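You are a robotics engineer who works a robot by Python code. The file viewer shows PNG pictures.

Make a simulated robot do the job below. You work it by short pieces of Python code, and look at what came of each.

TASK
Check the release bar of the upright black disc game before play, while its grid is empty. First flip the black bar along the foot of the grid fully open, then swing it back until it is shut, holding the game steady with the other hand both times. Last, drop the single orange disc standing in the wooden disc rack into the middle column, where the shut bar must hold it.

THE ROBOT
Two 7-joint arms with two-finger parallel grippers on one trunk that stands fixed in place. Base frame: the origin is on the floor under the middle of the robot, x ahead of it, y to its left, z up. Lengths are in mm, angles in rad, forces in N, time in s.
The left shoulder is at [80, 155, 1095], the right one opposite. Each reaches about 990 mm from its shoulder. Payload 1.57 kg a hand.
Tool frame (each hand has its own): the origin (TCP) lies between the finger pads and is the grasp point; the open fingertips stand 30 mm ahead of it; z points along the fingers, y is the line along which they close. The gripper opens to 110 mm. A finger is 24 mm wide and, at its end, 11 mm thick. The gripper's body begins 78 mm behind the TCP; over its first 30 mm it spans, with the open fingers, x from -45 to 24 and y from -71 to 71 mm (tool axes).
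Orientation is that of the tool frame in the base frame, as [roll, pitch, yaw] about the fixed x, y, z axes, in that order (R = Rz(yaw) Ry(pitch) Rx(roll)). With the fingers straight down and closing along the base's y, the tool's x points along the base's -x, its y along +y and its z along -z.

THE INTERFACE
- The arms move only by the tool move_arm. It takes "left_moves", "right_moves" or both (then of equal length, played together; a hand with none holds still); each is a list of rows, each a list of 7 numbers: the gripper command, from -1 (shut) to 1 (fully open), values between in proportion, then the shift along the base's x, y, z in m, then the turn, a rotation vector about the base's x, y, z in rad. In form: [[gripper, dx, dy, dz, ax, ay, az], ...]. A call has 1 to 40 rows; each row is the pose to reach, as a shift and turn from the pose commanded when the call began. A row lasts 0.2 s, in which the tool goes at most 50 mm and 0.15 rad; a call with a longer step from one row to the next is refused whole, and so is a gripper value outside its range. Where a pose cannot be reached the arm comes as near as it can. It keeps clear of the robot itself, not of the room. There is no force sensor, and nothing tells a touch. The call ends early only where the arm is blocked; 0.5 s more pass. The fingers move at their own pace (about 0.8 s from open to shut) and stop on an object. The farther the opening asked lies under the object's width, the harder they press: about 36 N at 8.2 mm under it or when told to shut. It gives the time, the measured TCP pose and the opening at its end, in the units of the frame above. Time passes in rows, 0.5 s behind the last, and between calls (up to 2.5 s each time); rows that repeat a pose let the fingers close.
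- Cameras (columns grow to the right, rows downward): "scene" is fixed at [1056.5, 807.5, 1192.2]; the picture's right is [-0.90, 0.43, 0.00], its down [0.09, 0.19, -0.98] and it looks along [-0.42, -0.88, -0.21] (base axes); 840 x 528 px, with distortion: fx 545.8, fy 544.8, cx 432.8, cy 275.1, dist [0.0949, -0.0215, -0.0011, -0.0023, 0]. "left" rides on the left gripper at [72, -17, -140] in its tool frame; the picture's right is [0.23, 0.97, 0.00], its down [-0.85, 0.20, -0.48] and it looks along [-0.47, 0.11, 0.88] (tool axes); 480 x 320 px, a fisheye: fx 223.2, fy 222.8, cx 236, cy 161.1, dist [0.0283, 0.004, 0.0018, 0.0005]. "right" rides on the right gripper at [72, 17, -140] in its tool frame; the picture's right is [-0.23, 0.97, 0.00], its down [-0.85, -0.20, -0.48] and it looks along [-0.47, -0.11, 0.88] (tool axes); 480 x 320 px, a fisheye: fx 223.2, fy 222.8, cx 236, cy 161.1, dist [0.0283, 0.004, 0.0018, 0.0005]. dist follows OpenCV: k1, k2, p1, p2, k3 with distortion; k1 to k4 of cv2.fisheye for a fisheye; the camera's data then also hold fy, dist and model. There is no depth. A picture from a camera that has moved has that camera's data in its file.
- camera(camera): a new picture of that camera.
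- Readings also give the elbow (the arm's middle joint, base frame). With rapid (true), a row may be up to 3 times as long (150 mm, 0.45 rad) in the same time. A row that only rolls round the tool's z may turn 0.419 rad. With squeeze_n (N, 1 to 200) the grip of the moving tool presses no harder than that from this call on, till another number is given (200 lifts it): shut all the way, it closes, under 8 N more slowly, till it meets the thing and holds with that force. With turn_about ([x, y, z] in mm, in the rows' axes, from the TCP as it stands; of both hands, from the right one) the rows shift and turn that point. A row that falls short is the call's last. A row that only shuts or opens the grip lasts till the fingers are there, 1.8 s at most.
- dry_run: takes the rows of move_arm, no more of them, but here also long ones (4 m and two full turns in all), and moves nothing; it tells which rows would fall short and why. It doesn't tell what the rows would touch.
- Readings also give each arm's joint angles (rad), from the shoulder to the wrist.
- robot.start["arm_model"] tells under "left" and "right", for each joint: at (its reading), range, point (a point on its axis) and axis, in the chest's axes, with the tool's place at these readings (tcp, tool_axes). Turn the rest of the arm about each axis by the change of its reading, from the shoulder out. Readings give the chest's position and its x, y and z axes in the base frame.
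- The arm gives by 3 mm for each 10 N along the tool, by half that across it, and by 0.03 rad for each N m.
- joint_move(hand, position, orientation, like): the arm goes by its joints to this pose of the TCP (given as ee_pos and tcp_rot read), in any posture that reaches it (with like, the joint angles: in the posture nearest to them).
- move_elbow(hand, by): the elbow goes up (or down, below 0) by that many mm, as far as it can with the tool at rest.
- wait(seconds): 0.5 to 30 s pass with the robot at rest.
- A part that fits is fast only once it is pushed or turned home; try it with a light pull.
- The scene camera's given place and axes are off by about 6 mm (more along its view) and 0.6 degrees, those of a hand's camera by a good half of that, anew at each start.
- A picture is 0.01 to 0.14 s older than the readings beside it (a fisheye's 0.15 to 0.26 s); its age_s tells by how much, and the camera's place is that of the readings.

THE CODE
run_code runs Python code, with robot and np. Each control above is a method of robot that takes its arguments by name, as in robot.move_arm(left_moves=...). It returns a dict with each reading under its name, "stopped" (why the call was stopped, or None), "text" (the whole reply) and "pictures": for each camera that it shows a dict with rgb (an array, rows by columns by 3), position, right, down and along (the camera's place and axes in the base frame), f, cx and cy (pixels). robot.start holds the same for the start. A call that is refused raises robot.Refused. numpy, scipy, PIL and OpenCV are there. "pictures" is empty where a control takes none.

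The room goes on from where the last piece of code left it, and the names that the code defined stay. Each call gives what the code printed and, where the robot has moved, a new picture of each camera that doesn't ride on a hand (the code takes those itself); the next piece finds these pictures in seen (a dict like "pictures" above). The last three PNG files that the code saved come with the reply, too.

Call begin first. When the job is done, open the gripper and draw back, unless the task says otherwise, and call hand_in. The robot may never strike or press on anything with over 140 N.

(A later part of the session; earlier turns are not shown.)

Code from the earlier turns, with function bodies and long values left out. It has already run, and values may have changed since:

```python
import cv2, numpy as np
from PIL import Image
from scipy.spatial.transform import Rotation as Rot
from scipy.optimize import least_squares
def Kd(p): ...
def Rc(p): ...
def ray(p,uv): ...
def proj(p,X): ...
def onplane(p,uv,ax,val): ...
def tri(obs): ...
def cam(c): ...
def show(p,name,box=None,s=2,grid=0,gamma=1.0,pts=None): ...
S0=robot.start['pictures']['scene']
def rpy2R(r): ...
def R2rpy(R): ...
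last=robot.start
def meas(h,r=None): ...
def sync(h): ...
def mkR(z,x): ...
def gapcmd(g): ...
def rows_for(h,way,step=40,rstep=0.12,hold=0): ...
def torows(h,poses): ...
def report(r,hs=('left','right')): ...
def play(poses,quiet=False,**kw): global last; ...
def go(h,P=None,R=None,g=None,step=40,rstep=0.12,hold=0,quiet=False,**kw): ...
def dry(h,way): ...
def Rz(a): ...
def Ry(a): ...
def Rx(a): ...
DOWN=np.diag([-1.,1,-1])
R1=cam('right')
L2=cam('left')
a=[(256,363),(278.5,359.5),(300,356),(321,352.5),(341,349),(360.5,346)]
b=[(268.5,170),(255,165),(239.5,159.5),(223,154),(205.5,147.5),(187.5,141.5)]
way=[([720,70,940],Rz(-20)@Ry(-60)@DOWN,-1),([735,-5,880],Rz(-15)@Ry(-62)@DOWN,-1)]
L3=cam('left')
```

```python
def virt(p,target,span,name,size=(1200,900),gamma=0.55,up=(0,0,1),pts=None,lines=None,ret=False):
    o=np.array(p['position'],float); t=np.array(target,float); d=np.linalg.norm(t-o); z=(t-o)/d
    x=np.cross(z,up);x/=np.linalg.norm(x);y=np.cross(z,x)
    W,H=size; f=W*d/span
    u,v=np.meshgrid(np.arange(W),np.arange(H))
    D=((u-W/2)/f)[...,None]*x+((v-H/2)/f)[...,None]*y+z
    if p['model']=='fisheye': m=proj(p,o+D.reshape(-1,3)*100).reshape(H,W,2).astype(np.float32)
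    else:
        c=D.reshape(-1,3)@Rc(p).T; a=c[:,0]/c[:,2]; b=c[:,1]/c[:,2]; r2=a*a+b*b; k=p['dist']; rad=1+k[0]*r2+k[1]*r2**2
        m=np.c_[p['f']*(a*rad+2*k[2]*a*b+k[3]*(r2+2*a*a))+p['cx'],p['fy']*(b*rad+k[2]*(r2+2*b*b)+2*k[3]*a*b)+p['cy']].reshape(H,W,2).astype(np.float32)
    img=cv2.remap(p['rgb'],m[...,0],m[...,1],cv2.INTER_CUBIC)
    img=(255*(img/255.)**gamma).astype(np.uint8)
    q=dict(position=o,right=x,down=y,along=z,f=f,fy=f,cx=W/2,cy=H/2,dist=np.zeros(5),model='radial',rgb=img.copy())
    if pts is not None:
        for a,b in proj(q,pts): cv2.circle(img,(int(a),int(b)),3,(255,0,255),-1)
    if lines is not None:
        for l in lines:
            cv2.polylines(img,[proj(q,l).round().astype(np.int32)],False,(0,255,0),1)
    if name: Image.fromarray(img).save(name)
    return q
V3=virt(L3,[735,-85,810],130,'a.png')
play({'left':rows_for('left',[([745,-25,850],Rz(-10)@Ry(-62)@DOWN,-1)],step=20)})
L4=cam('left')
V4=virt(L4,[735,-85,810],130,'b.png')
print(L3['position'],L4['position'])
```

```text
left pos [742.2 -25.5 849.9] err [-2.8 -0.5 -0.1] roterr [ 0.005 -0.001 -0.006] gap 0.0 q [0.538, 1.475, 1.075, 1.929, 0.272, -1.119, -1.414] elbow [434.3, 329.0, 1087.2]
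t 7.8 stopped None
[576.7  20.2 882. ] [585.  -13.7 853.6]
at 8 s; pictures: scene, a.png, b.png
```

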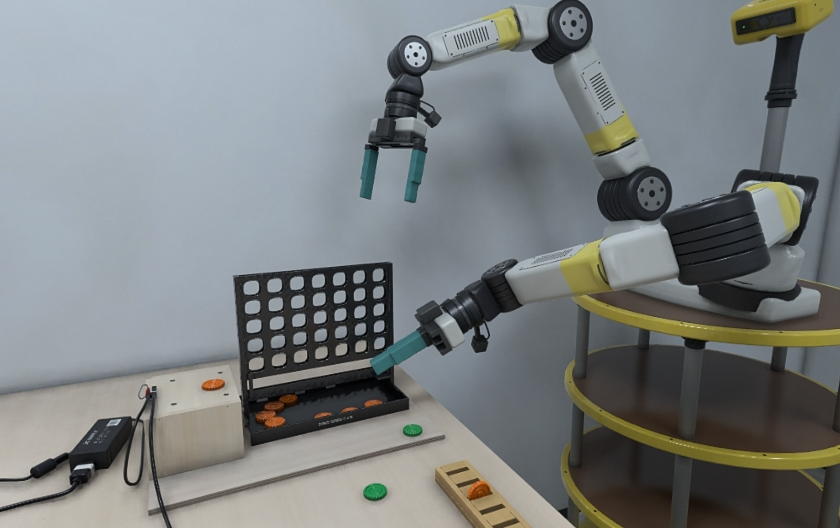

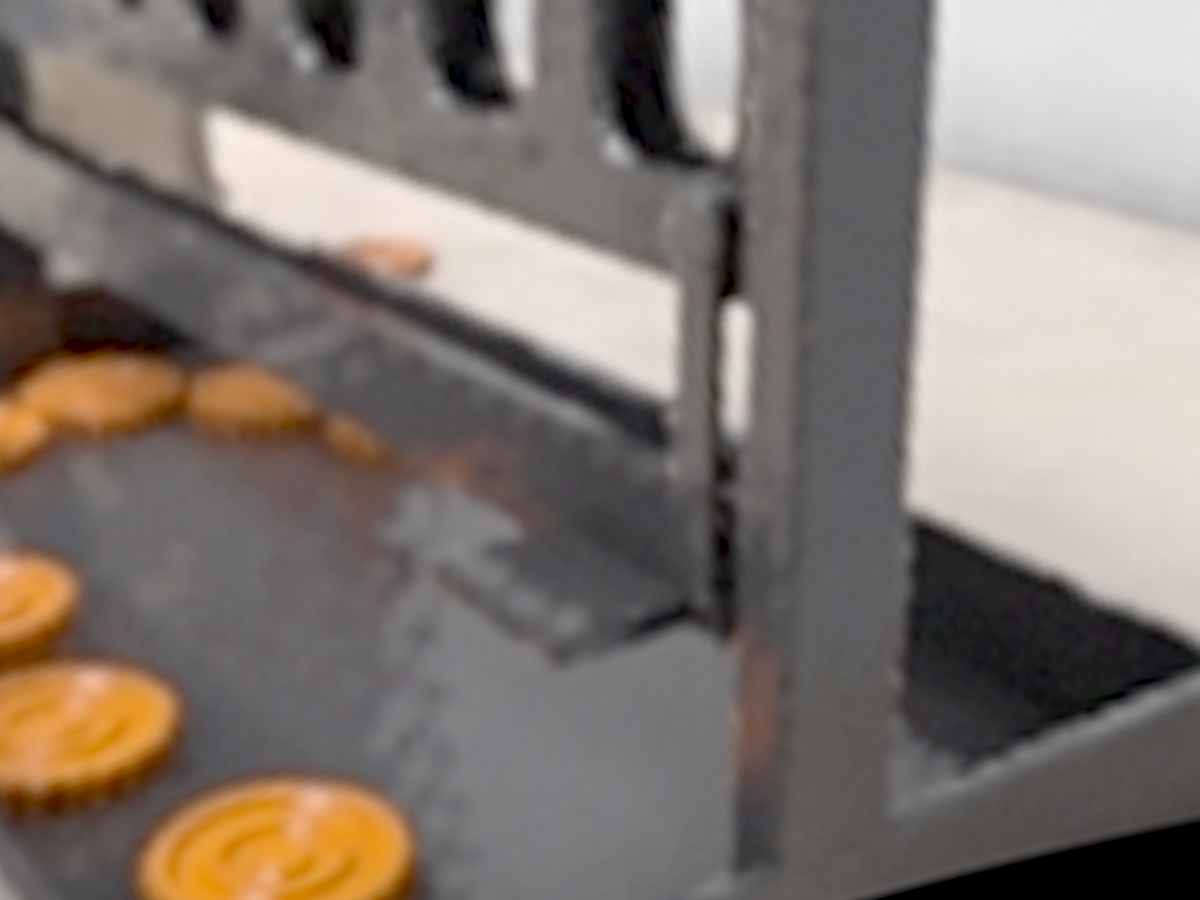

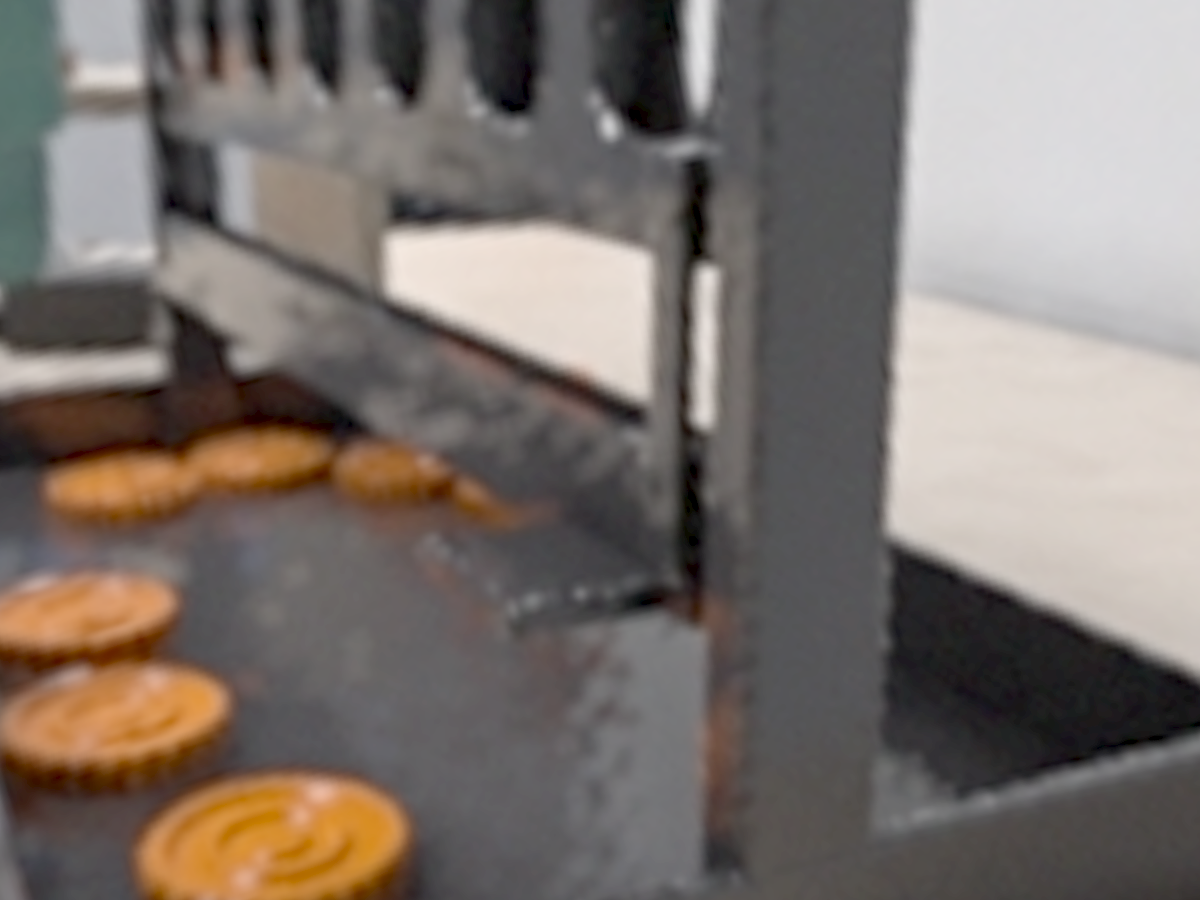

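```python
for n,a,b in [('tab near tip',(560,657),(512,628)),('tab near root',(692,607),(672,590)),('tab far tip',(430,570),(422,548)),('hinge top',(715,180),(690,150)),('arm/bar top',(716,460),(684,440)),('post foot -y',(890,810),(872,828)),('disc',(280,850),(275,840))]:
    print(n,tri([(V3,a),(V4,b)]))
Rg=Rz(-90)@Ry(-55)@DOWN
way=[([735,30,890],None,None),([737,0,860],Rg,gapcmd(50))]
dry('left',way)
play({'left':rows_for('left',way,step=30)})
L5=cam('left')
show(L5,'left.png',s=3,grid=20,gamma=0.6)
V5=virt(L5,[735,-85,810],130,'a.png')
```

```text
tab near tip (array([711. , -64.6, 801.1]), [0.1, 0.1])
tab near root (array([713.7, -82.3, 800.9]), [0.5, 0.5])
tab far tip (array([735.5, -64.3, 801.2]), [0.5, 0.5])
hinge top (array([715.4, -84.9, 843.3]), [0.0, 0.0])
arm/bar top (array([710.8, -82.2, 817.1]), [0.1, 0.1])
post foot -y (array([699.6, -97.4, 779. ]), [0.1, 0.1])
disc (array([747.7, -50.2, 765.2]), [0.0, 0.0])
every row is in reach
left pos [7.358e+02 5.000e-01 8.594e+02] err [-1.2  0.5 -0.6] roterr [-0.     0.006 -0.007] gap 50.3 q [0.447, 1.286, 0.733, 1.164, 0.115, 0.932, -1.794] elbow [438.6, 309.0, 1154.5]
t 11.2 stopped None
at 11 s; pictures: scene, left.png, a.png
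```

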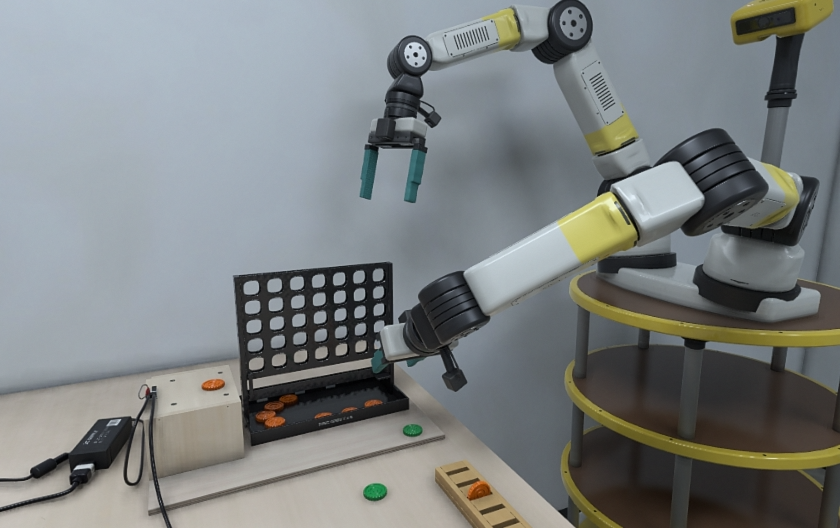

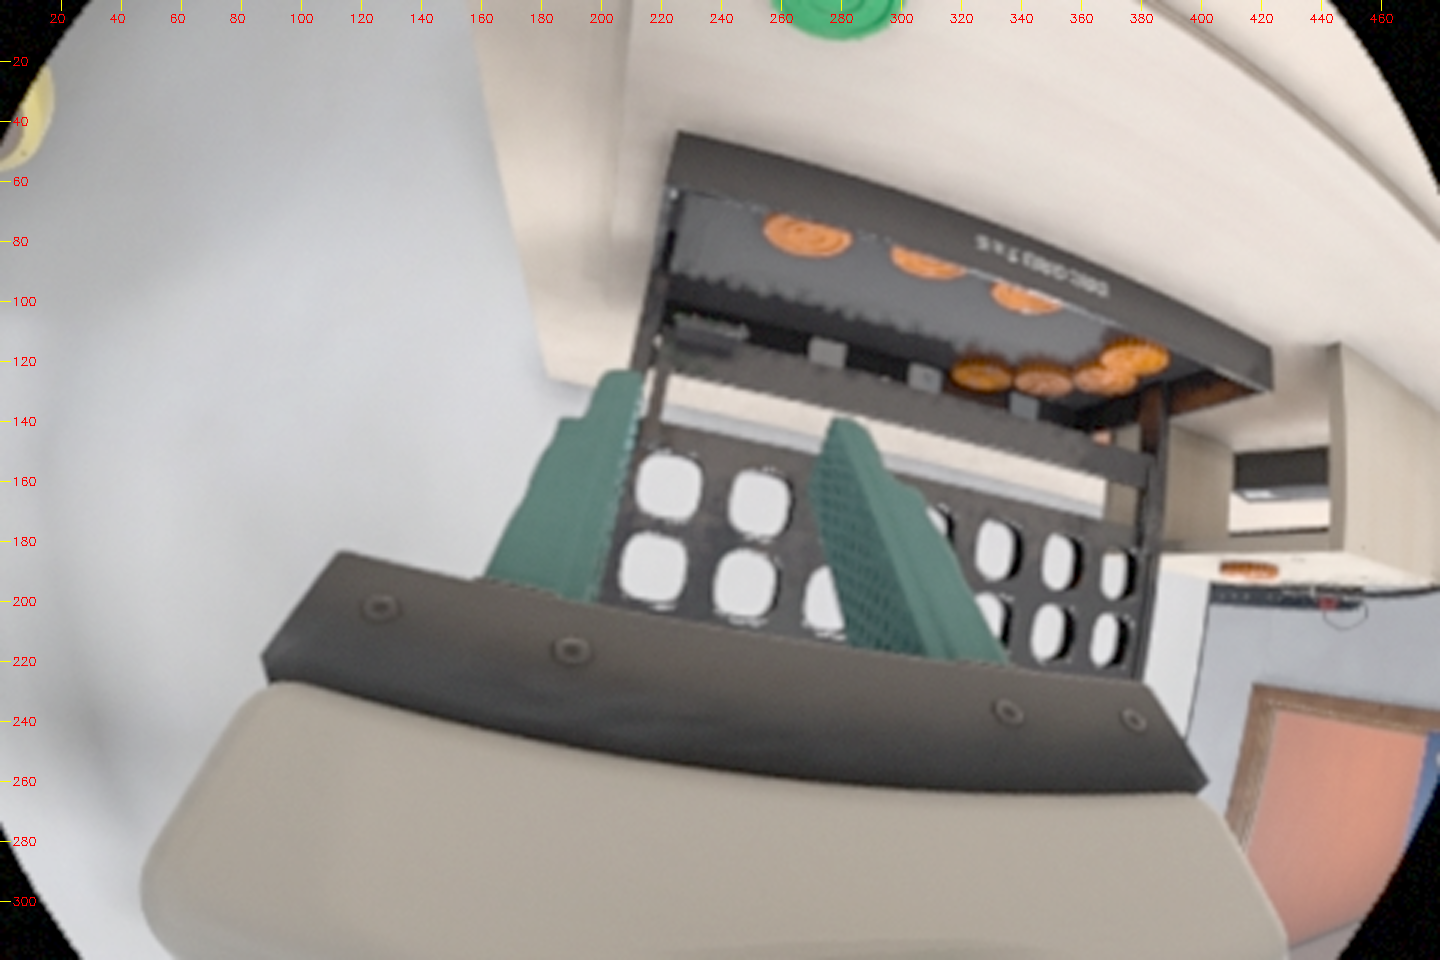

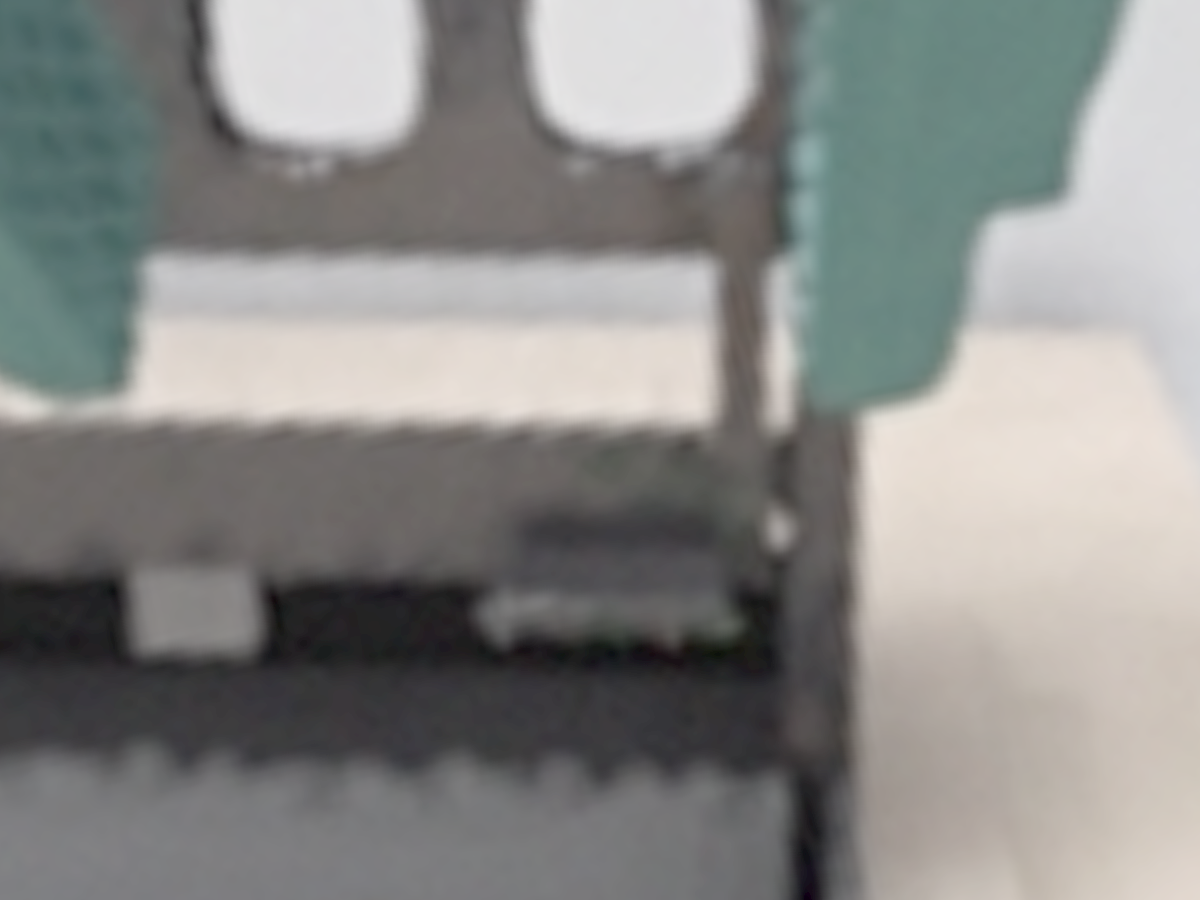

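```python
views=[]
def snap(h):
    global last
    last=robot.wait(seconds=0.5)
    p=cam(h); p['tcp'],p['R']=meas(h); p['gap']=last[h+'_finger_gap']; p['hand']=h
    return p
go('left',g=1,hold=3,quiet=True)
views.append(snap('left'))
for P,R in [([800,10,930],Rz(-90)@Ry(-65)@DOWN),([800,10,940],Rz(-70)@Ry(-75)@DOWN),([740,10,940],Rz(-45)@Ry(-70)@DOWN),([745,10,900],Rz(-90)@Ry(-35)@DOWN)]:
    go('left',P,R,step=30)
    views.append(snap('left'))
def mosaic(ps,name,s=1.5,cols=2,gamma=0.7):
    ims=[cv2.resize((255*(p['rgb']/255.)**gamma).astype(np.uint8),None,fx=s,fy=s,interpolation=cv2.INTER_CUBIC) for p in ps]
    while len(ims)%cols: ims.append(np.zeros_like(ims[0]))
    Image.fromarray(np.vstack([np.hstack(ims[i:i+cols]) for i in range(0,len(ims),cols)])).save(name)
mosaic(views,'a.png')
```

```text
left pos [798.5   9.6 929. ] err [-1.5 -0.4 -1. ] roterr [-0.001 -0.001 -0.004] gap 109.4 q [0.354, 1.403, 0.808, 0.705, 0.178, 1.264, -1.761] elbow [454.3, 272.5, 1114.6]
t 14.9 stopped None
left pos [799.4  11.  939.6] err [-0.6  1.  -0.4] roterr [ 0.     0.002 -0.002] gap 109.4 q [0.62, 1.349, 0.976, 1.251, 0.354, 0.675, -1.876] elbow [412.1, 362.9, 1125.8]
t 16.6 stopped None
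left pos [738.2  10.7 938.8] err [-1.8  0.7 -1.2] roterr [-0.002 -0.001  0.001] gap 109.4 q [0.869, 1.382, 1.223, 1.887, 0.445, -0.222, -1.969] elbow [356.8, 433.9, 1113.9]
t 18.3 stopped None
left pos [743.6  10.2 899.3] err [-1.4  0.2 -0.7] roterr [0.002 0.    0.001] gap 109.4 q [0.161, 1.038, 0.332, 1.173, 0.202, 0.958, -1.677] elbow [433.4, 226.1, 1254.3]
t 21.1 stopped None
at 22 s; pictures: scene, a.png
```

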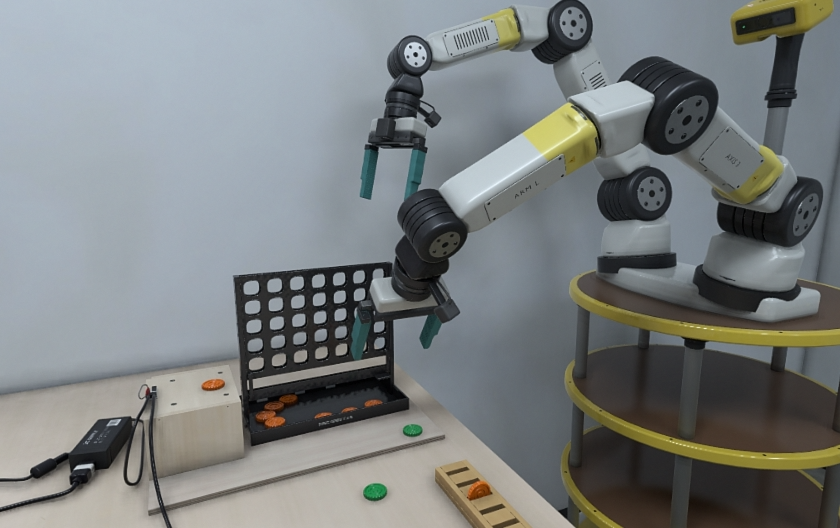

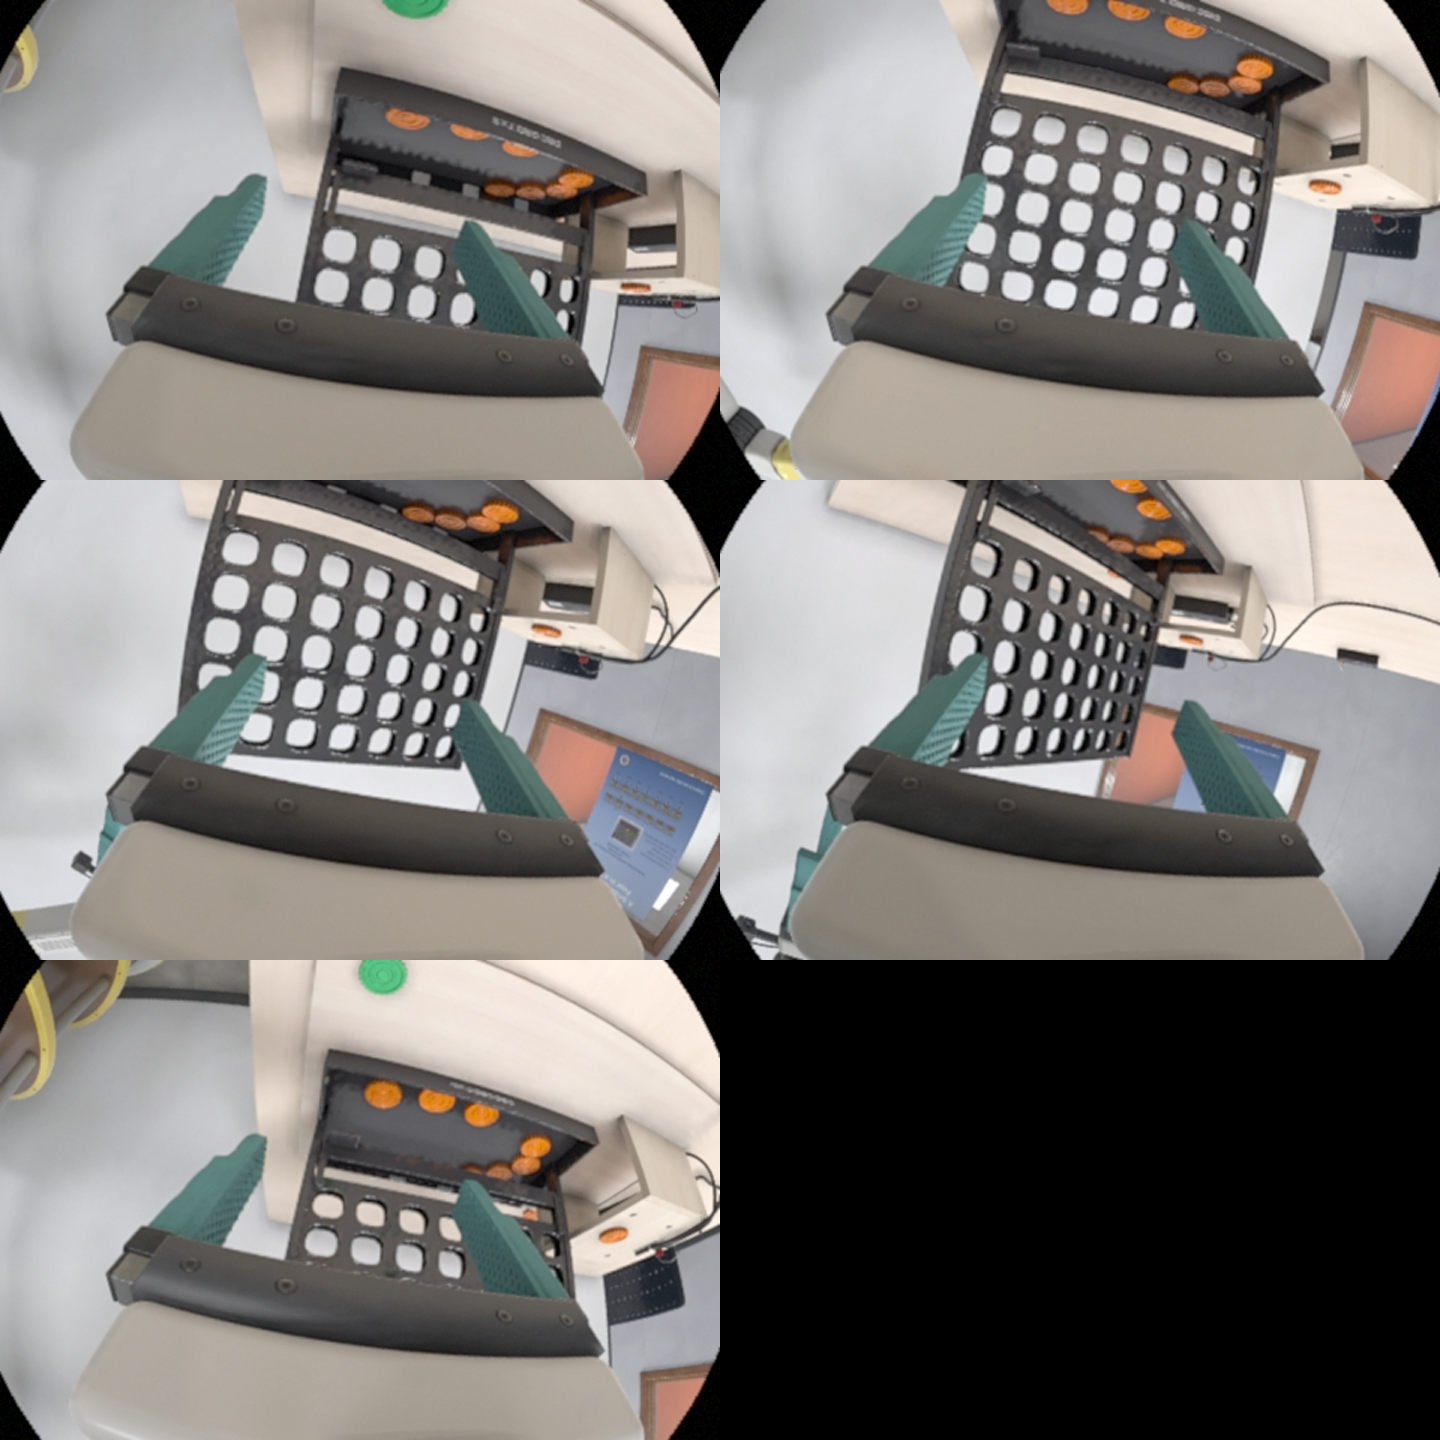

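```python
def blobs(p,thr=150,amin=12,amax=900):
    g=p['rgb'].astype(float).mean(2)
    s=4; G=cv2.resize(g,None,fx=s,fy=s,interpolation=cv2.INTER_CUBIC)
    n,lab,st,c=cv2.connectedComponentsWithStats((G>thr).astype(np.uint8))
    out=[]
    for i in range(1,n):
        a=st[i,4]/s/s
        if amin<a<amax:
            m=(lab==i).astype(np.uint8); ring=cv2.dilate(m,np.ones((21,21),np.uint8))-cv2.dilate(m,np.ones((13,13),np.uint8))
            ys,xs=np.nonzero(ring); col=p['rgb'][ys//s,xs//s].astype(float)
            teal=((col[:,1]-col[:,0])>15).mean()
            if teal<0.02: out.append(((c[i]+.5)/s-.5).tolist()+[a])
    return np.array(out)
def holes(gp):
    x,y,z,yaw,px,pz=gp[:6]
    I,J=np.meshgrid(np.arange(-3,4),np.arange(5))
    return (Rz(yaw)@np.c_[I.ravel()*px,0*I.ravel(),J.ravel()*pz].T).T+[x,y,z]
def corr(p,e):
    q=dict(p); M=Rc(p)
    q['position']=np.array(p['position'])+e[:3]@M
    M2=Rot.from_rotvec(np.radians(e[3:6])).as_matrix()@M
    q['right'],q['down'],q['along']=M2
    return q
gp0=np.array([844,-97,855,0.5,36,33.5])
B=[blobs(p) for p in views]; BS=blobs(S0,thr=110)
def match(p,b,gp,tol):
    h=proj(p,holes(gp)); m=[]
    for k in range(len(b)):
        d=np.linalg.norm(h-b[k,:2],axis=1)
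        if d.min()<tol: m.append((d.argmin(),b[k,0],b[k,1]))
    return np.array(m)
x=np.r_[gp0,np.zeros(12)]
for tol in (9,4,1.5):
    M=[match(corr(p,x[6:12]),b,x[:6],tol) for p,b in zip(views,B)]; MS=match(corr(S0,x[12:18]),BS,x[:6],tol)
    def res(x):
        H=holes(x[:6]); r=[]
        for p,m in zip(views,M): r.append((proj(corr(p,x[6:12]),H[m[:,0].astype(int)])-m[:,1:]).ravel()/0.7)
        r.append((proj(corr(S0,x[12:18]),H[MS[:,0].astype(int)])-MS[:,1:]).ravel()/0.5)
        r.append(x[6:9]/2.5);r.append(x[9:12]/0.3);r.append(x[12:15]/5);r.append(x[15:18]/0.5)
        return np.concatenate(r)
    s=least_squares(res,x,loss='soft_l1');x=s.x
    print([len(m) for m in M],len(MS),x.round(2),np.sqrt(np.mean(s.fun**2)))
H=holes(x[:6])
for p,m in zip(views,M):
    d=proj(corr(p,x[6:12]),H[m[:,0].astype(int)])-m[:,1:]; print(d.mean(0).round(2),d.std(0).round(2))
print(np.sqrt(np.diag(np.linalg.inv(s.jac.T@s.jac))).round(2))
```

```text
[7, 25, 28, 25, 8] 35 [ 8.3508e+02 -9.8510e+01  8.5812e+02  1.1500e+00  3.5550e+01  3.1790e+01
 -6.2900e+00  1.4700e+00  2.5400e+00 -2.0000e-02  5.3000e-01 -6.0000e-02
 -2.8000e-01 -3.9000e-01  1.3970e+01 -1.1000e-01 -3.4000e-01 -6.0000e-02] 0.5280026023853422
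[7, 25, 28, 25, 8] 35 [ 8.3508e+02 -9.8510e+01  8.5812e+02  1.1500e+00  3.5550e+01  3.1790e+01
 -6.2900e+00  1.4700e+00  2.5400e+00 -2.0000e-02  5.3000e-01 -6.0000e-02
 -2.8000e-01 -3.9000e-01  1.3970e+01 -1.1000e-01 -3.4000e-01 -6.0000e-02] 0.5280026023853422
[7, 25, 27, 25, 7] 35 [ 8.3523e+02 -9.8260e+01  8.5727e+02  1.2800e+00  3.5530e+01  3.1780e+01
 -6.6400e+00  4.9000e-01  2.4200e+00  2.0000e-02  3.7000e-01 -1.1000e-01
  1.6000e-01 -1.4000e-01  1.4850e+01 -7.0000e-02 -3.0000e-01 -2.0000e-02] 0.4043066654851614
[-0.51 -0.2 ] [0.15 0.28]
[ 0.   -0.26] [0.19 0.24]
[0.11 0.02] [0.14 0.15]
[-0.04  0.17] [0.07 0.2 ]
[0.09 0.39] [0.09 0.16]
[1.27 0.82 1.99 0.34 0.14 0.12 2.35 1.75 0.6  0.2  0.33 0.09 4.22 4.04
 3.82 0.24 0.26 0.15]
at 22 s; pictures: none, as the robot has not moved
```

```python
np.set_printoptions(suppress=True,linewidth=160)
gp=x[:6].copy(); eL=x[6:12].copy(); eS=x[12:18].copy()
def fingerlines(P,R,gap):
    out=[]
    for sg in(-1,1):
        y=sg*gap/2
        out.append(np.array([[12,y,-60],[12,y,0],[12,y,30],[-12,y,30],[-12,y,0],[-12,y,-60]])@R.T+P)
        out.append(np.array([[12,y,30],[12,y+sg*11,30],[12,y+sg*11,0]])@R.T+P)
    return out
p=corr(views[0],eL)
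virt(p,p['tcp']+p['R']@[0,0,20],170,'a.png',lines=fingerlines(p['tcp'],p['R'],p['gap']),size=(1200,600))
def cv(V,L,e):  # carry virtual-view pixels back to the source image
    return lambda uv:(corr(L,e),proj(L,ray(V,uv)[0]+100*ray(V,uv)[1])[0])
f3,f4,f5=cv(V3,L3,eL),cv(V4,L4,eL),cv(V5,L5,eL)
print('tab near tip',tri([f3((560,657)),f4((512,628)),f5((742,635))]))
print('tab far tip',tri([f3((430,570)),f4((422,548)),f5((478,635))]))
print('tab near root',tri([f3((692,607)),f4((672,590)),f5((722,545))]))
print('hinge top',tri([f3((715,185)),f4((690,152)),f5((760,175))]))
print('arm/bar top',tri([f3((716,460)),f4((684,440)),f5((762,430))]))
V6=virt(corr(views[4],eL),[727,-85,810],110,'b.png',gamma=0.5)
V7=virt(corr(views[1],eL),[727,-85,810],110,'c.png',gamma=0.5)
```

```text
tab near tip (array([712.8, -71.8, 800.9]), [1.6, 2.1, 3.7])
tab far tip (array([739.9, -72.7, 800. ]), [1.3, 2.5, 3.7])
tab near root (array([714.4, -89.2, 802.3]), [0.2, 1.1, 1.3])
hinge top (array([710.9, -88.6, 844.5]), [1.6, 1.0, 2.5])
arm/bar top (array([710.6, -88.4, 817.8]), [1.8, 1.6, 3.4])
at 22 s; pictures: a.png, b.png, c.png
```

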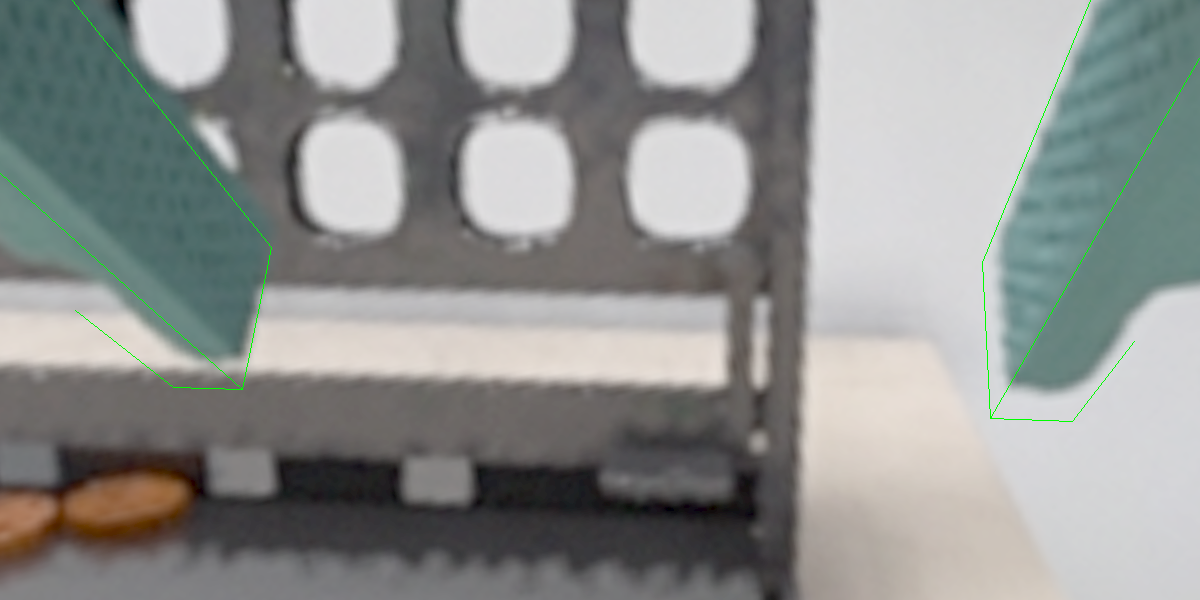

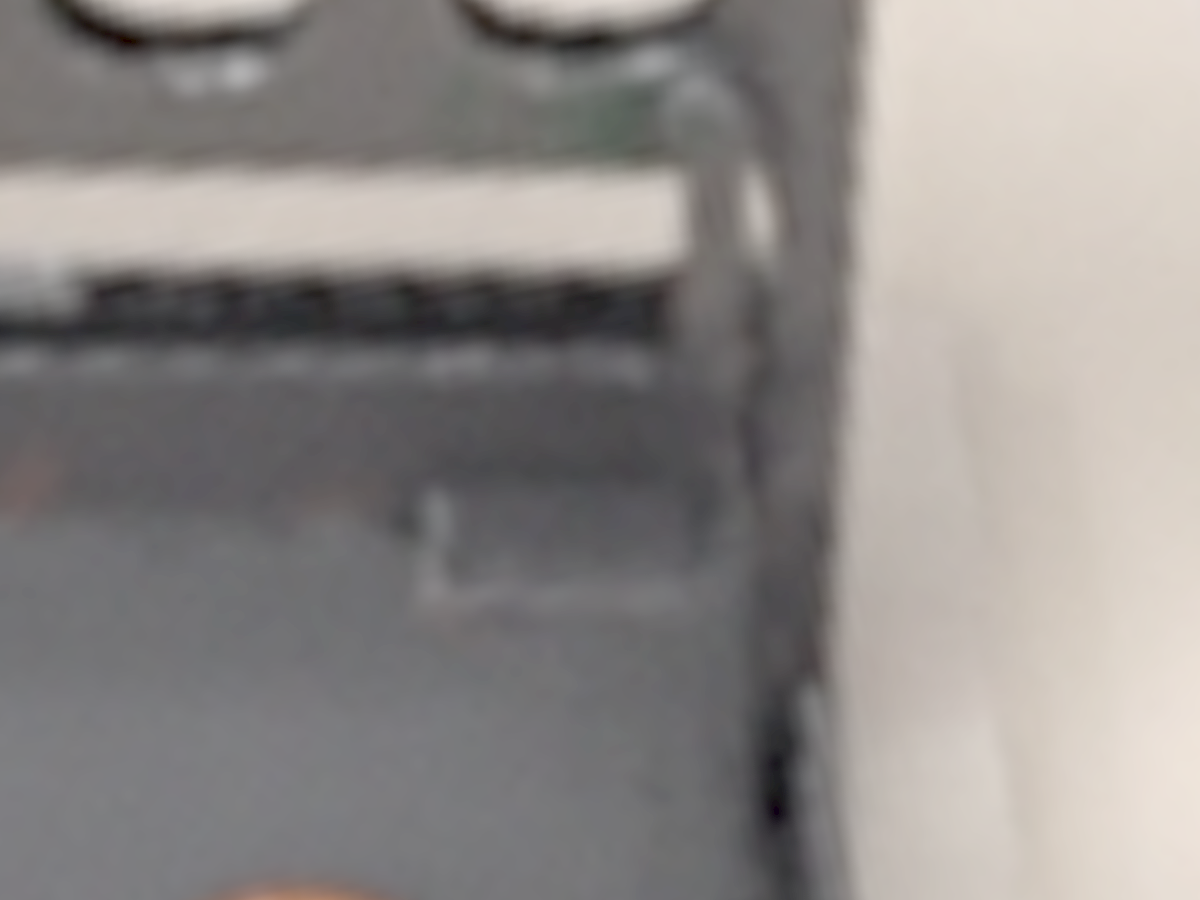

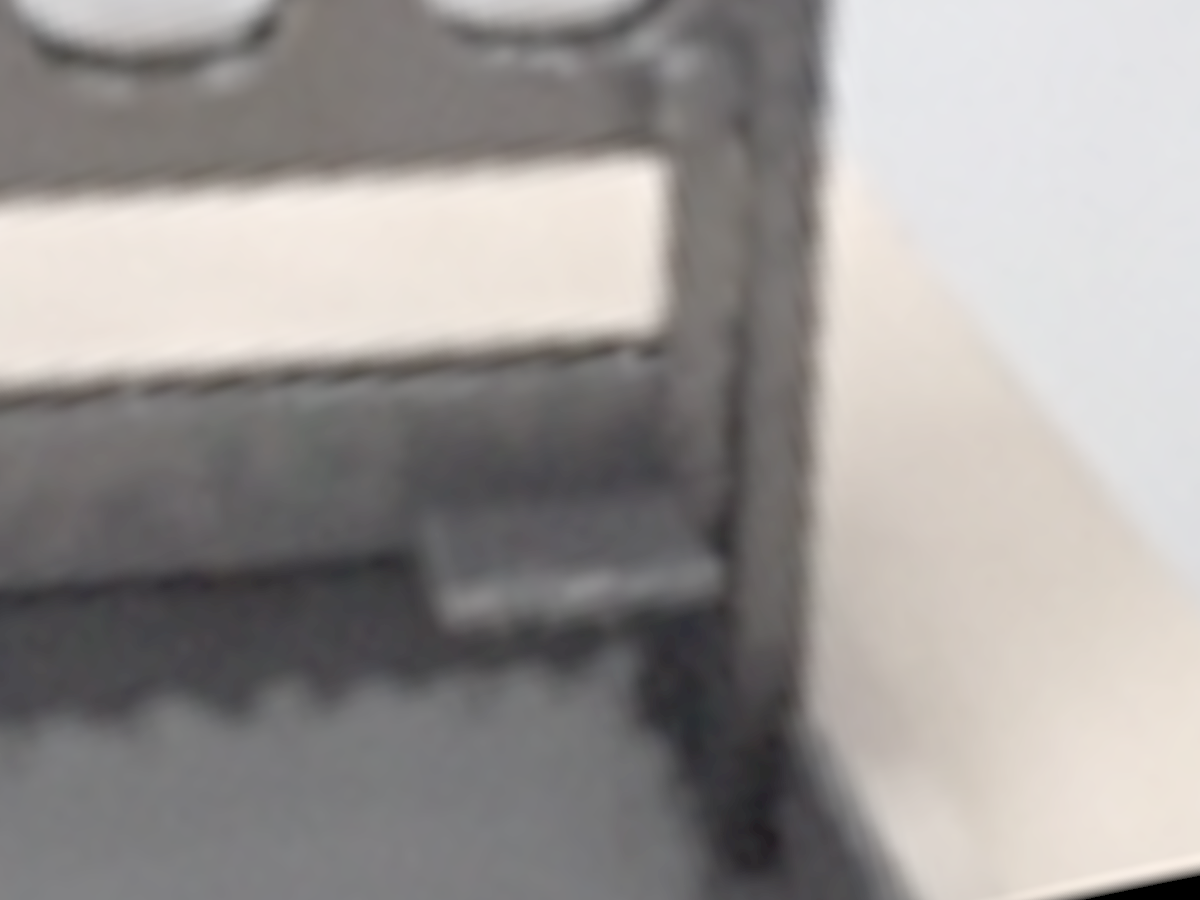

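```python
p=corr(views[0],eL); Vf=virt(p,p['tcp']+p['R']@[0,0,20],170,None,size=(1200,600))
def back(V,p,uv):
    o,v=ray(V,uv); return proj(p,o+100*v)[0]
fuv=np.array([back(Vf,p,uv) for uv in [(270,228),(243,355),(1002,245),(1008,383)]])
def res2(x):
    r=res(x[:18]); w,dg=x[18:20]; g=views[0]['gap']/2+dg
    X=np.array([[-w,g,29],[w,g,29],[-w,-g,29],[w,-g,29]])@views[0]['R'].T+views[0]['tcp']
    return np.r_[r,(proj(corr(views[0],x[6:12]),X)-fuv).ravel()/0.6,(w-11)/1.5,dg/1.]
s=least_squares(res2,np.r_[x[:18],11,0],loss='soft_l1'); x2=s.x; print(x2.round(2),s.fun[-10:].round(1))
gp=x2[:6].copy(); eL=x2[6:12].copy(); eS=x2[12:18].copy()
def G(X): return np.array(X,float)@Rz(gp[3]).T+gp[:3]
def Gi(X): return (np.array(X,float)-gp[:3])@Rz(gp[3])
# per-view refinement against the grid
def pnp(p,m):
    H=holes(gp)
    f=lambda e:np.r_[(proj(corr(p,e),H[m[:,0].astype(int)])-m[:,1:]).ravel()/0.3,e[:3]/1.5,e[3:]/0.3]
    e=least_squares(f,np.zeros(6),loss='soft_l1').x; return corr(p,e),e
W=[]
for p,m in zip(views,M):
    q,e=pnp(corr(p,eL),m); W.append(q); print(e.round(2))
Sc,e=pnp(corr(S0,eS),MS)
def via(V,src,dst): return lambda uv:(dst,back(V,src,uv))
oldeL=x[6:12]
f6=via(V6,corr(views[4],oldeL),W[4]); f7=via(V7,corr(views[1],oldeL),W[1]); f5=via(V5,L5,W[0]); f3=via(V3,L3,corr(L3,eL)); f4=via(V4,L4,corr(L4,eL))
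for n,o in [('tab near tip',[f6((705,605)),f7((722,575)),f5((742,620)),f3((560,652)),f4((512,620))]),
            ('tab far tip',[f6((420,608)),f7((443,612)),f5((478,620)),f3((430,565)),f4((422,543))]),
            ('tab far root top',[f6((425,485)),f7((420,510)),f5((512,545))]),
            ('hinge top',[f6((700,90)),f7((690,55)),f5((735,170)),f3((695,185)),f4((675,152))]),
            ('bar top/arm',[f6((675,365)),f7((665,352)),f5((718,435)),f3((678,455)),f4((650,435))])]:
    X,r=tri(o); print(n,X,Gi(X).round(1),r)
```

```text
[836.25 -97.86 853.86   1.18  35.44  31.74  -4.11  -2.37   2.53  -0.05   0.53  -0.1   -0.34   1.06  16.87   0.08  -0.26   0.01  10.68   0.91] [ 0.2 -0.4 -0.2 -0.5  0.4  0.3 -0.2  0.1 -0.2  0.9]
[ 0.25  0.19  0.8  -0.03  0.17  0.16]
[ 0.25  0.51 -1.04 -0.16  0.07 -0.04]
[ 1.11  0.72  0.01 -0.15  0.2   0.01]
[-0.58  0.02  0.86  0.01 -0.09 -0.01]
[ 0.04  0.22  1.19  0.09  0.   -0.06]
tab near tip [717.3 -73.2 797.4] [-118.4   27.1  -56.5] [1.5, 1.6, 3.3, 0.6, 1.3]
tab far tip [743.5 -73.3 796.9] [-92.2  26.5 -57. ] [1.0, 1.0, 2.2, 0.6, 1.6]
tab far root top [742.9 -93.8 796.7] [-93.3   6.  -57.2] [2.6, 0.5, 3.0]
hinge top [718.  -89.9 841.1] [-118.1   10.4  -12.8] [1.9, 0.6, 2.7, 0.0, 0.4]
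bar top/arm [719.9 -89.  813.1] [-116.1   11.2  -40.8] [1.8, 0.9, 3.3, 0.7, 1.2]
at 22 s; pictures: none, as the robot has not moved
```

```python
Rh=Rz(gp[3])@Ry(-35)@DOWN
hold=G([-127,0,121]); print(hold)
zh=Rh[:,2]
play({'left':rows_for('left',[([760,50,930],Rz(-90)@Ry(-70)@DOWN,None)],step=30)})
way=[(hold-zh*110,Rh,1)]
dry('right',way)
play({'right':rows_for('right',way,step=30)})
R2=snap('right'); L6=snap('left')
show(R2,'right.png',s=3,grid=20,gamma=0.6);show(L6,'left.png',s=2,grid=20,gamma=0.6)
```

```text
[ 709.28040892 -100.46420268  974.85928887]
left pos [757.8  50.  930. ] err [-2.2  0.   0. ] roterr [ 0.001  0.002 -0.   ] gap 109.4 q [0.463, 1.281, 0.637, 0.974, 0.457, 1.232, -1.965] elbow [435.6, 316.3, 1151.6]
t 23.2 stopped None
every row is in reach
right pos [ 646.4 -104.3 1064.4] err [ 0.2 -2.5 -0.6] roterr [-0.001  0.001  0.006] gap 109.9 q [-0.456, 0.288, -0.33, 2.03, -0.461, 0.272, 0.499] elbow [217.3, -160.4, 1466.3]
t 24.6 stopped None
at 26 s; pictures: scene, right.png, left.png
```

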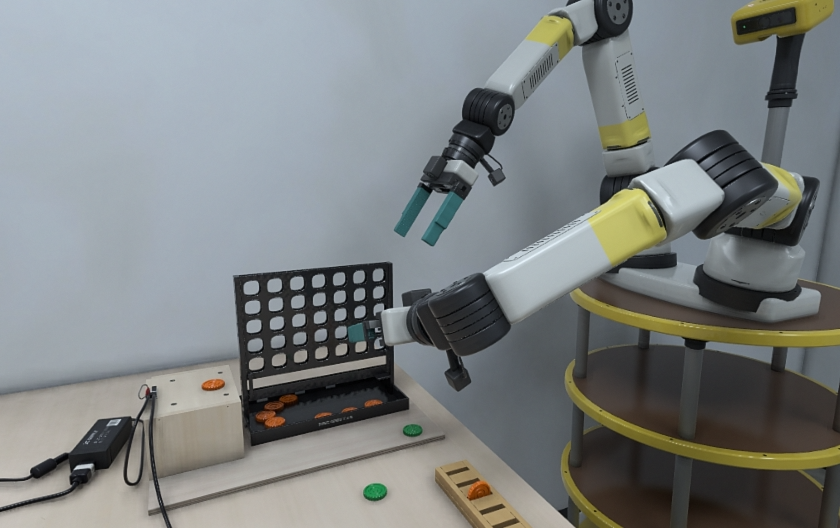

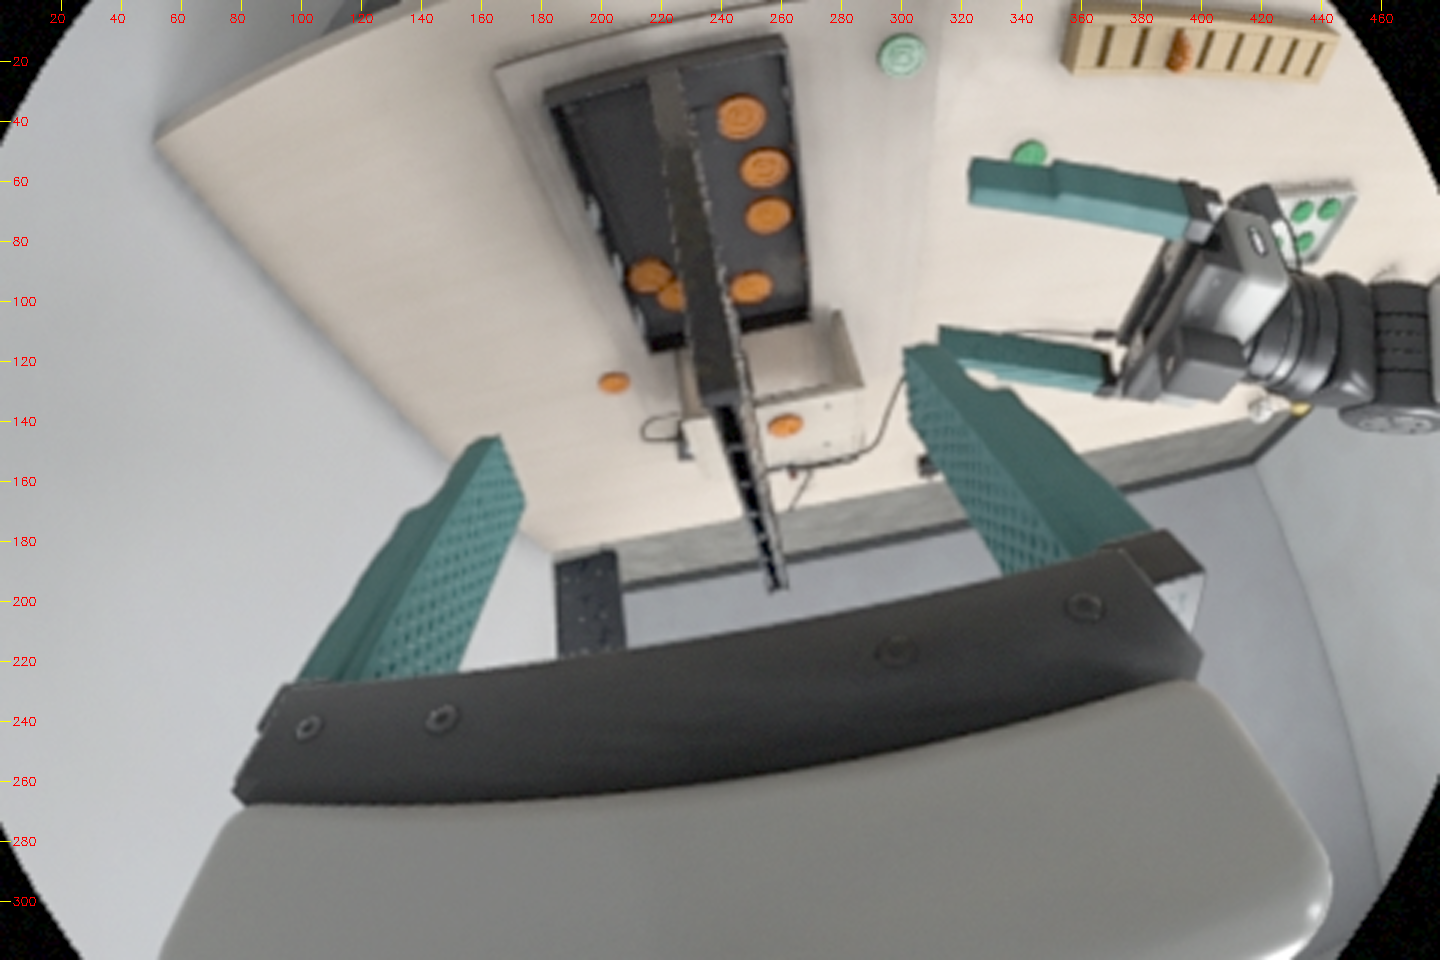

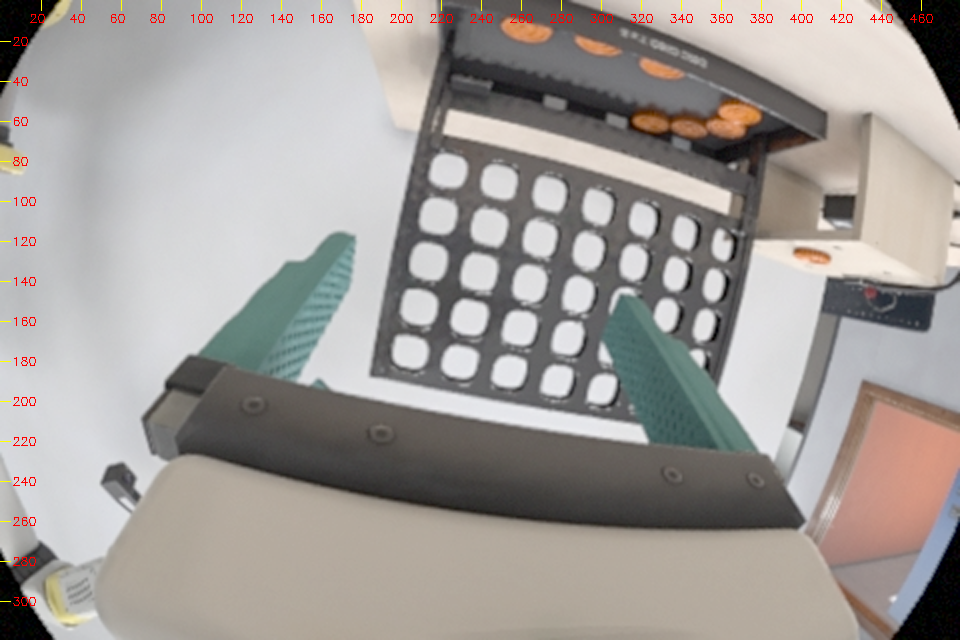

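```python
def locgrid(p,e,tols=(6,2)):
    q=corr(p,e); b=blobs(p)
    for t in tols:
        m=match(q,b,gp,t); q2,ee=pnp(corr(p,e),m); q=q2
    print('pnp',len(m),ee.round(2)); return q
W6=locgrid(L6,eL)
def ongrid(p,uv,yy=0):
    o,v=ray(p,uv); o=Gi(o); v=v@Rz(gp[3]); return (o+v*(yy-o[1])/v[1]).round(1)
print('top near corner',ongrid(W6,(184.3,187.3),8), 'scene', ongrid(Sc,(391,262.3),8),ongrid(Sc,(233.5,276),8))
virt(R2,G([-100,0,140]),120,'a.png',gamma=0.5)
go('right',hold-zh*10,None,gapcmd(50),step=20)
R3=snap('right'); L7=snap('left')
show(R3,'right.png',s=3,grid=20,gamma=0.6);show(L7,'left.png',s=2,grid=20,gamma=0.6)
```

```text
pnp 27 [ 0.87  0.18 -0.19 -0.12  0.03 -0.01]
top near corner [-130.5    8.   147.5] scene [-128.8    8.   148.5] [131.    8.  149.3]
right pos [ 701.8 -102.2  983.1] err [-1.7 -1.6  0. ] roterr [-0.001 -0.    -0.005] gap 49.8 q [-0.38, 0.541, -0.318, 1.918, -0.433, 0.119, 0.503] elbow [297.8, -127.4, 1420.3]
t 27.2 stopped None
at 28 s; pictures: scene, a.png, right.png, left.png
```

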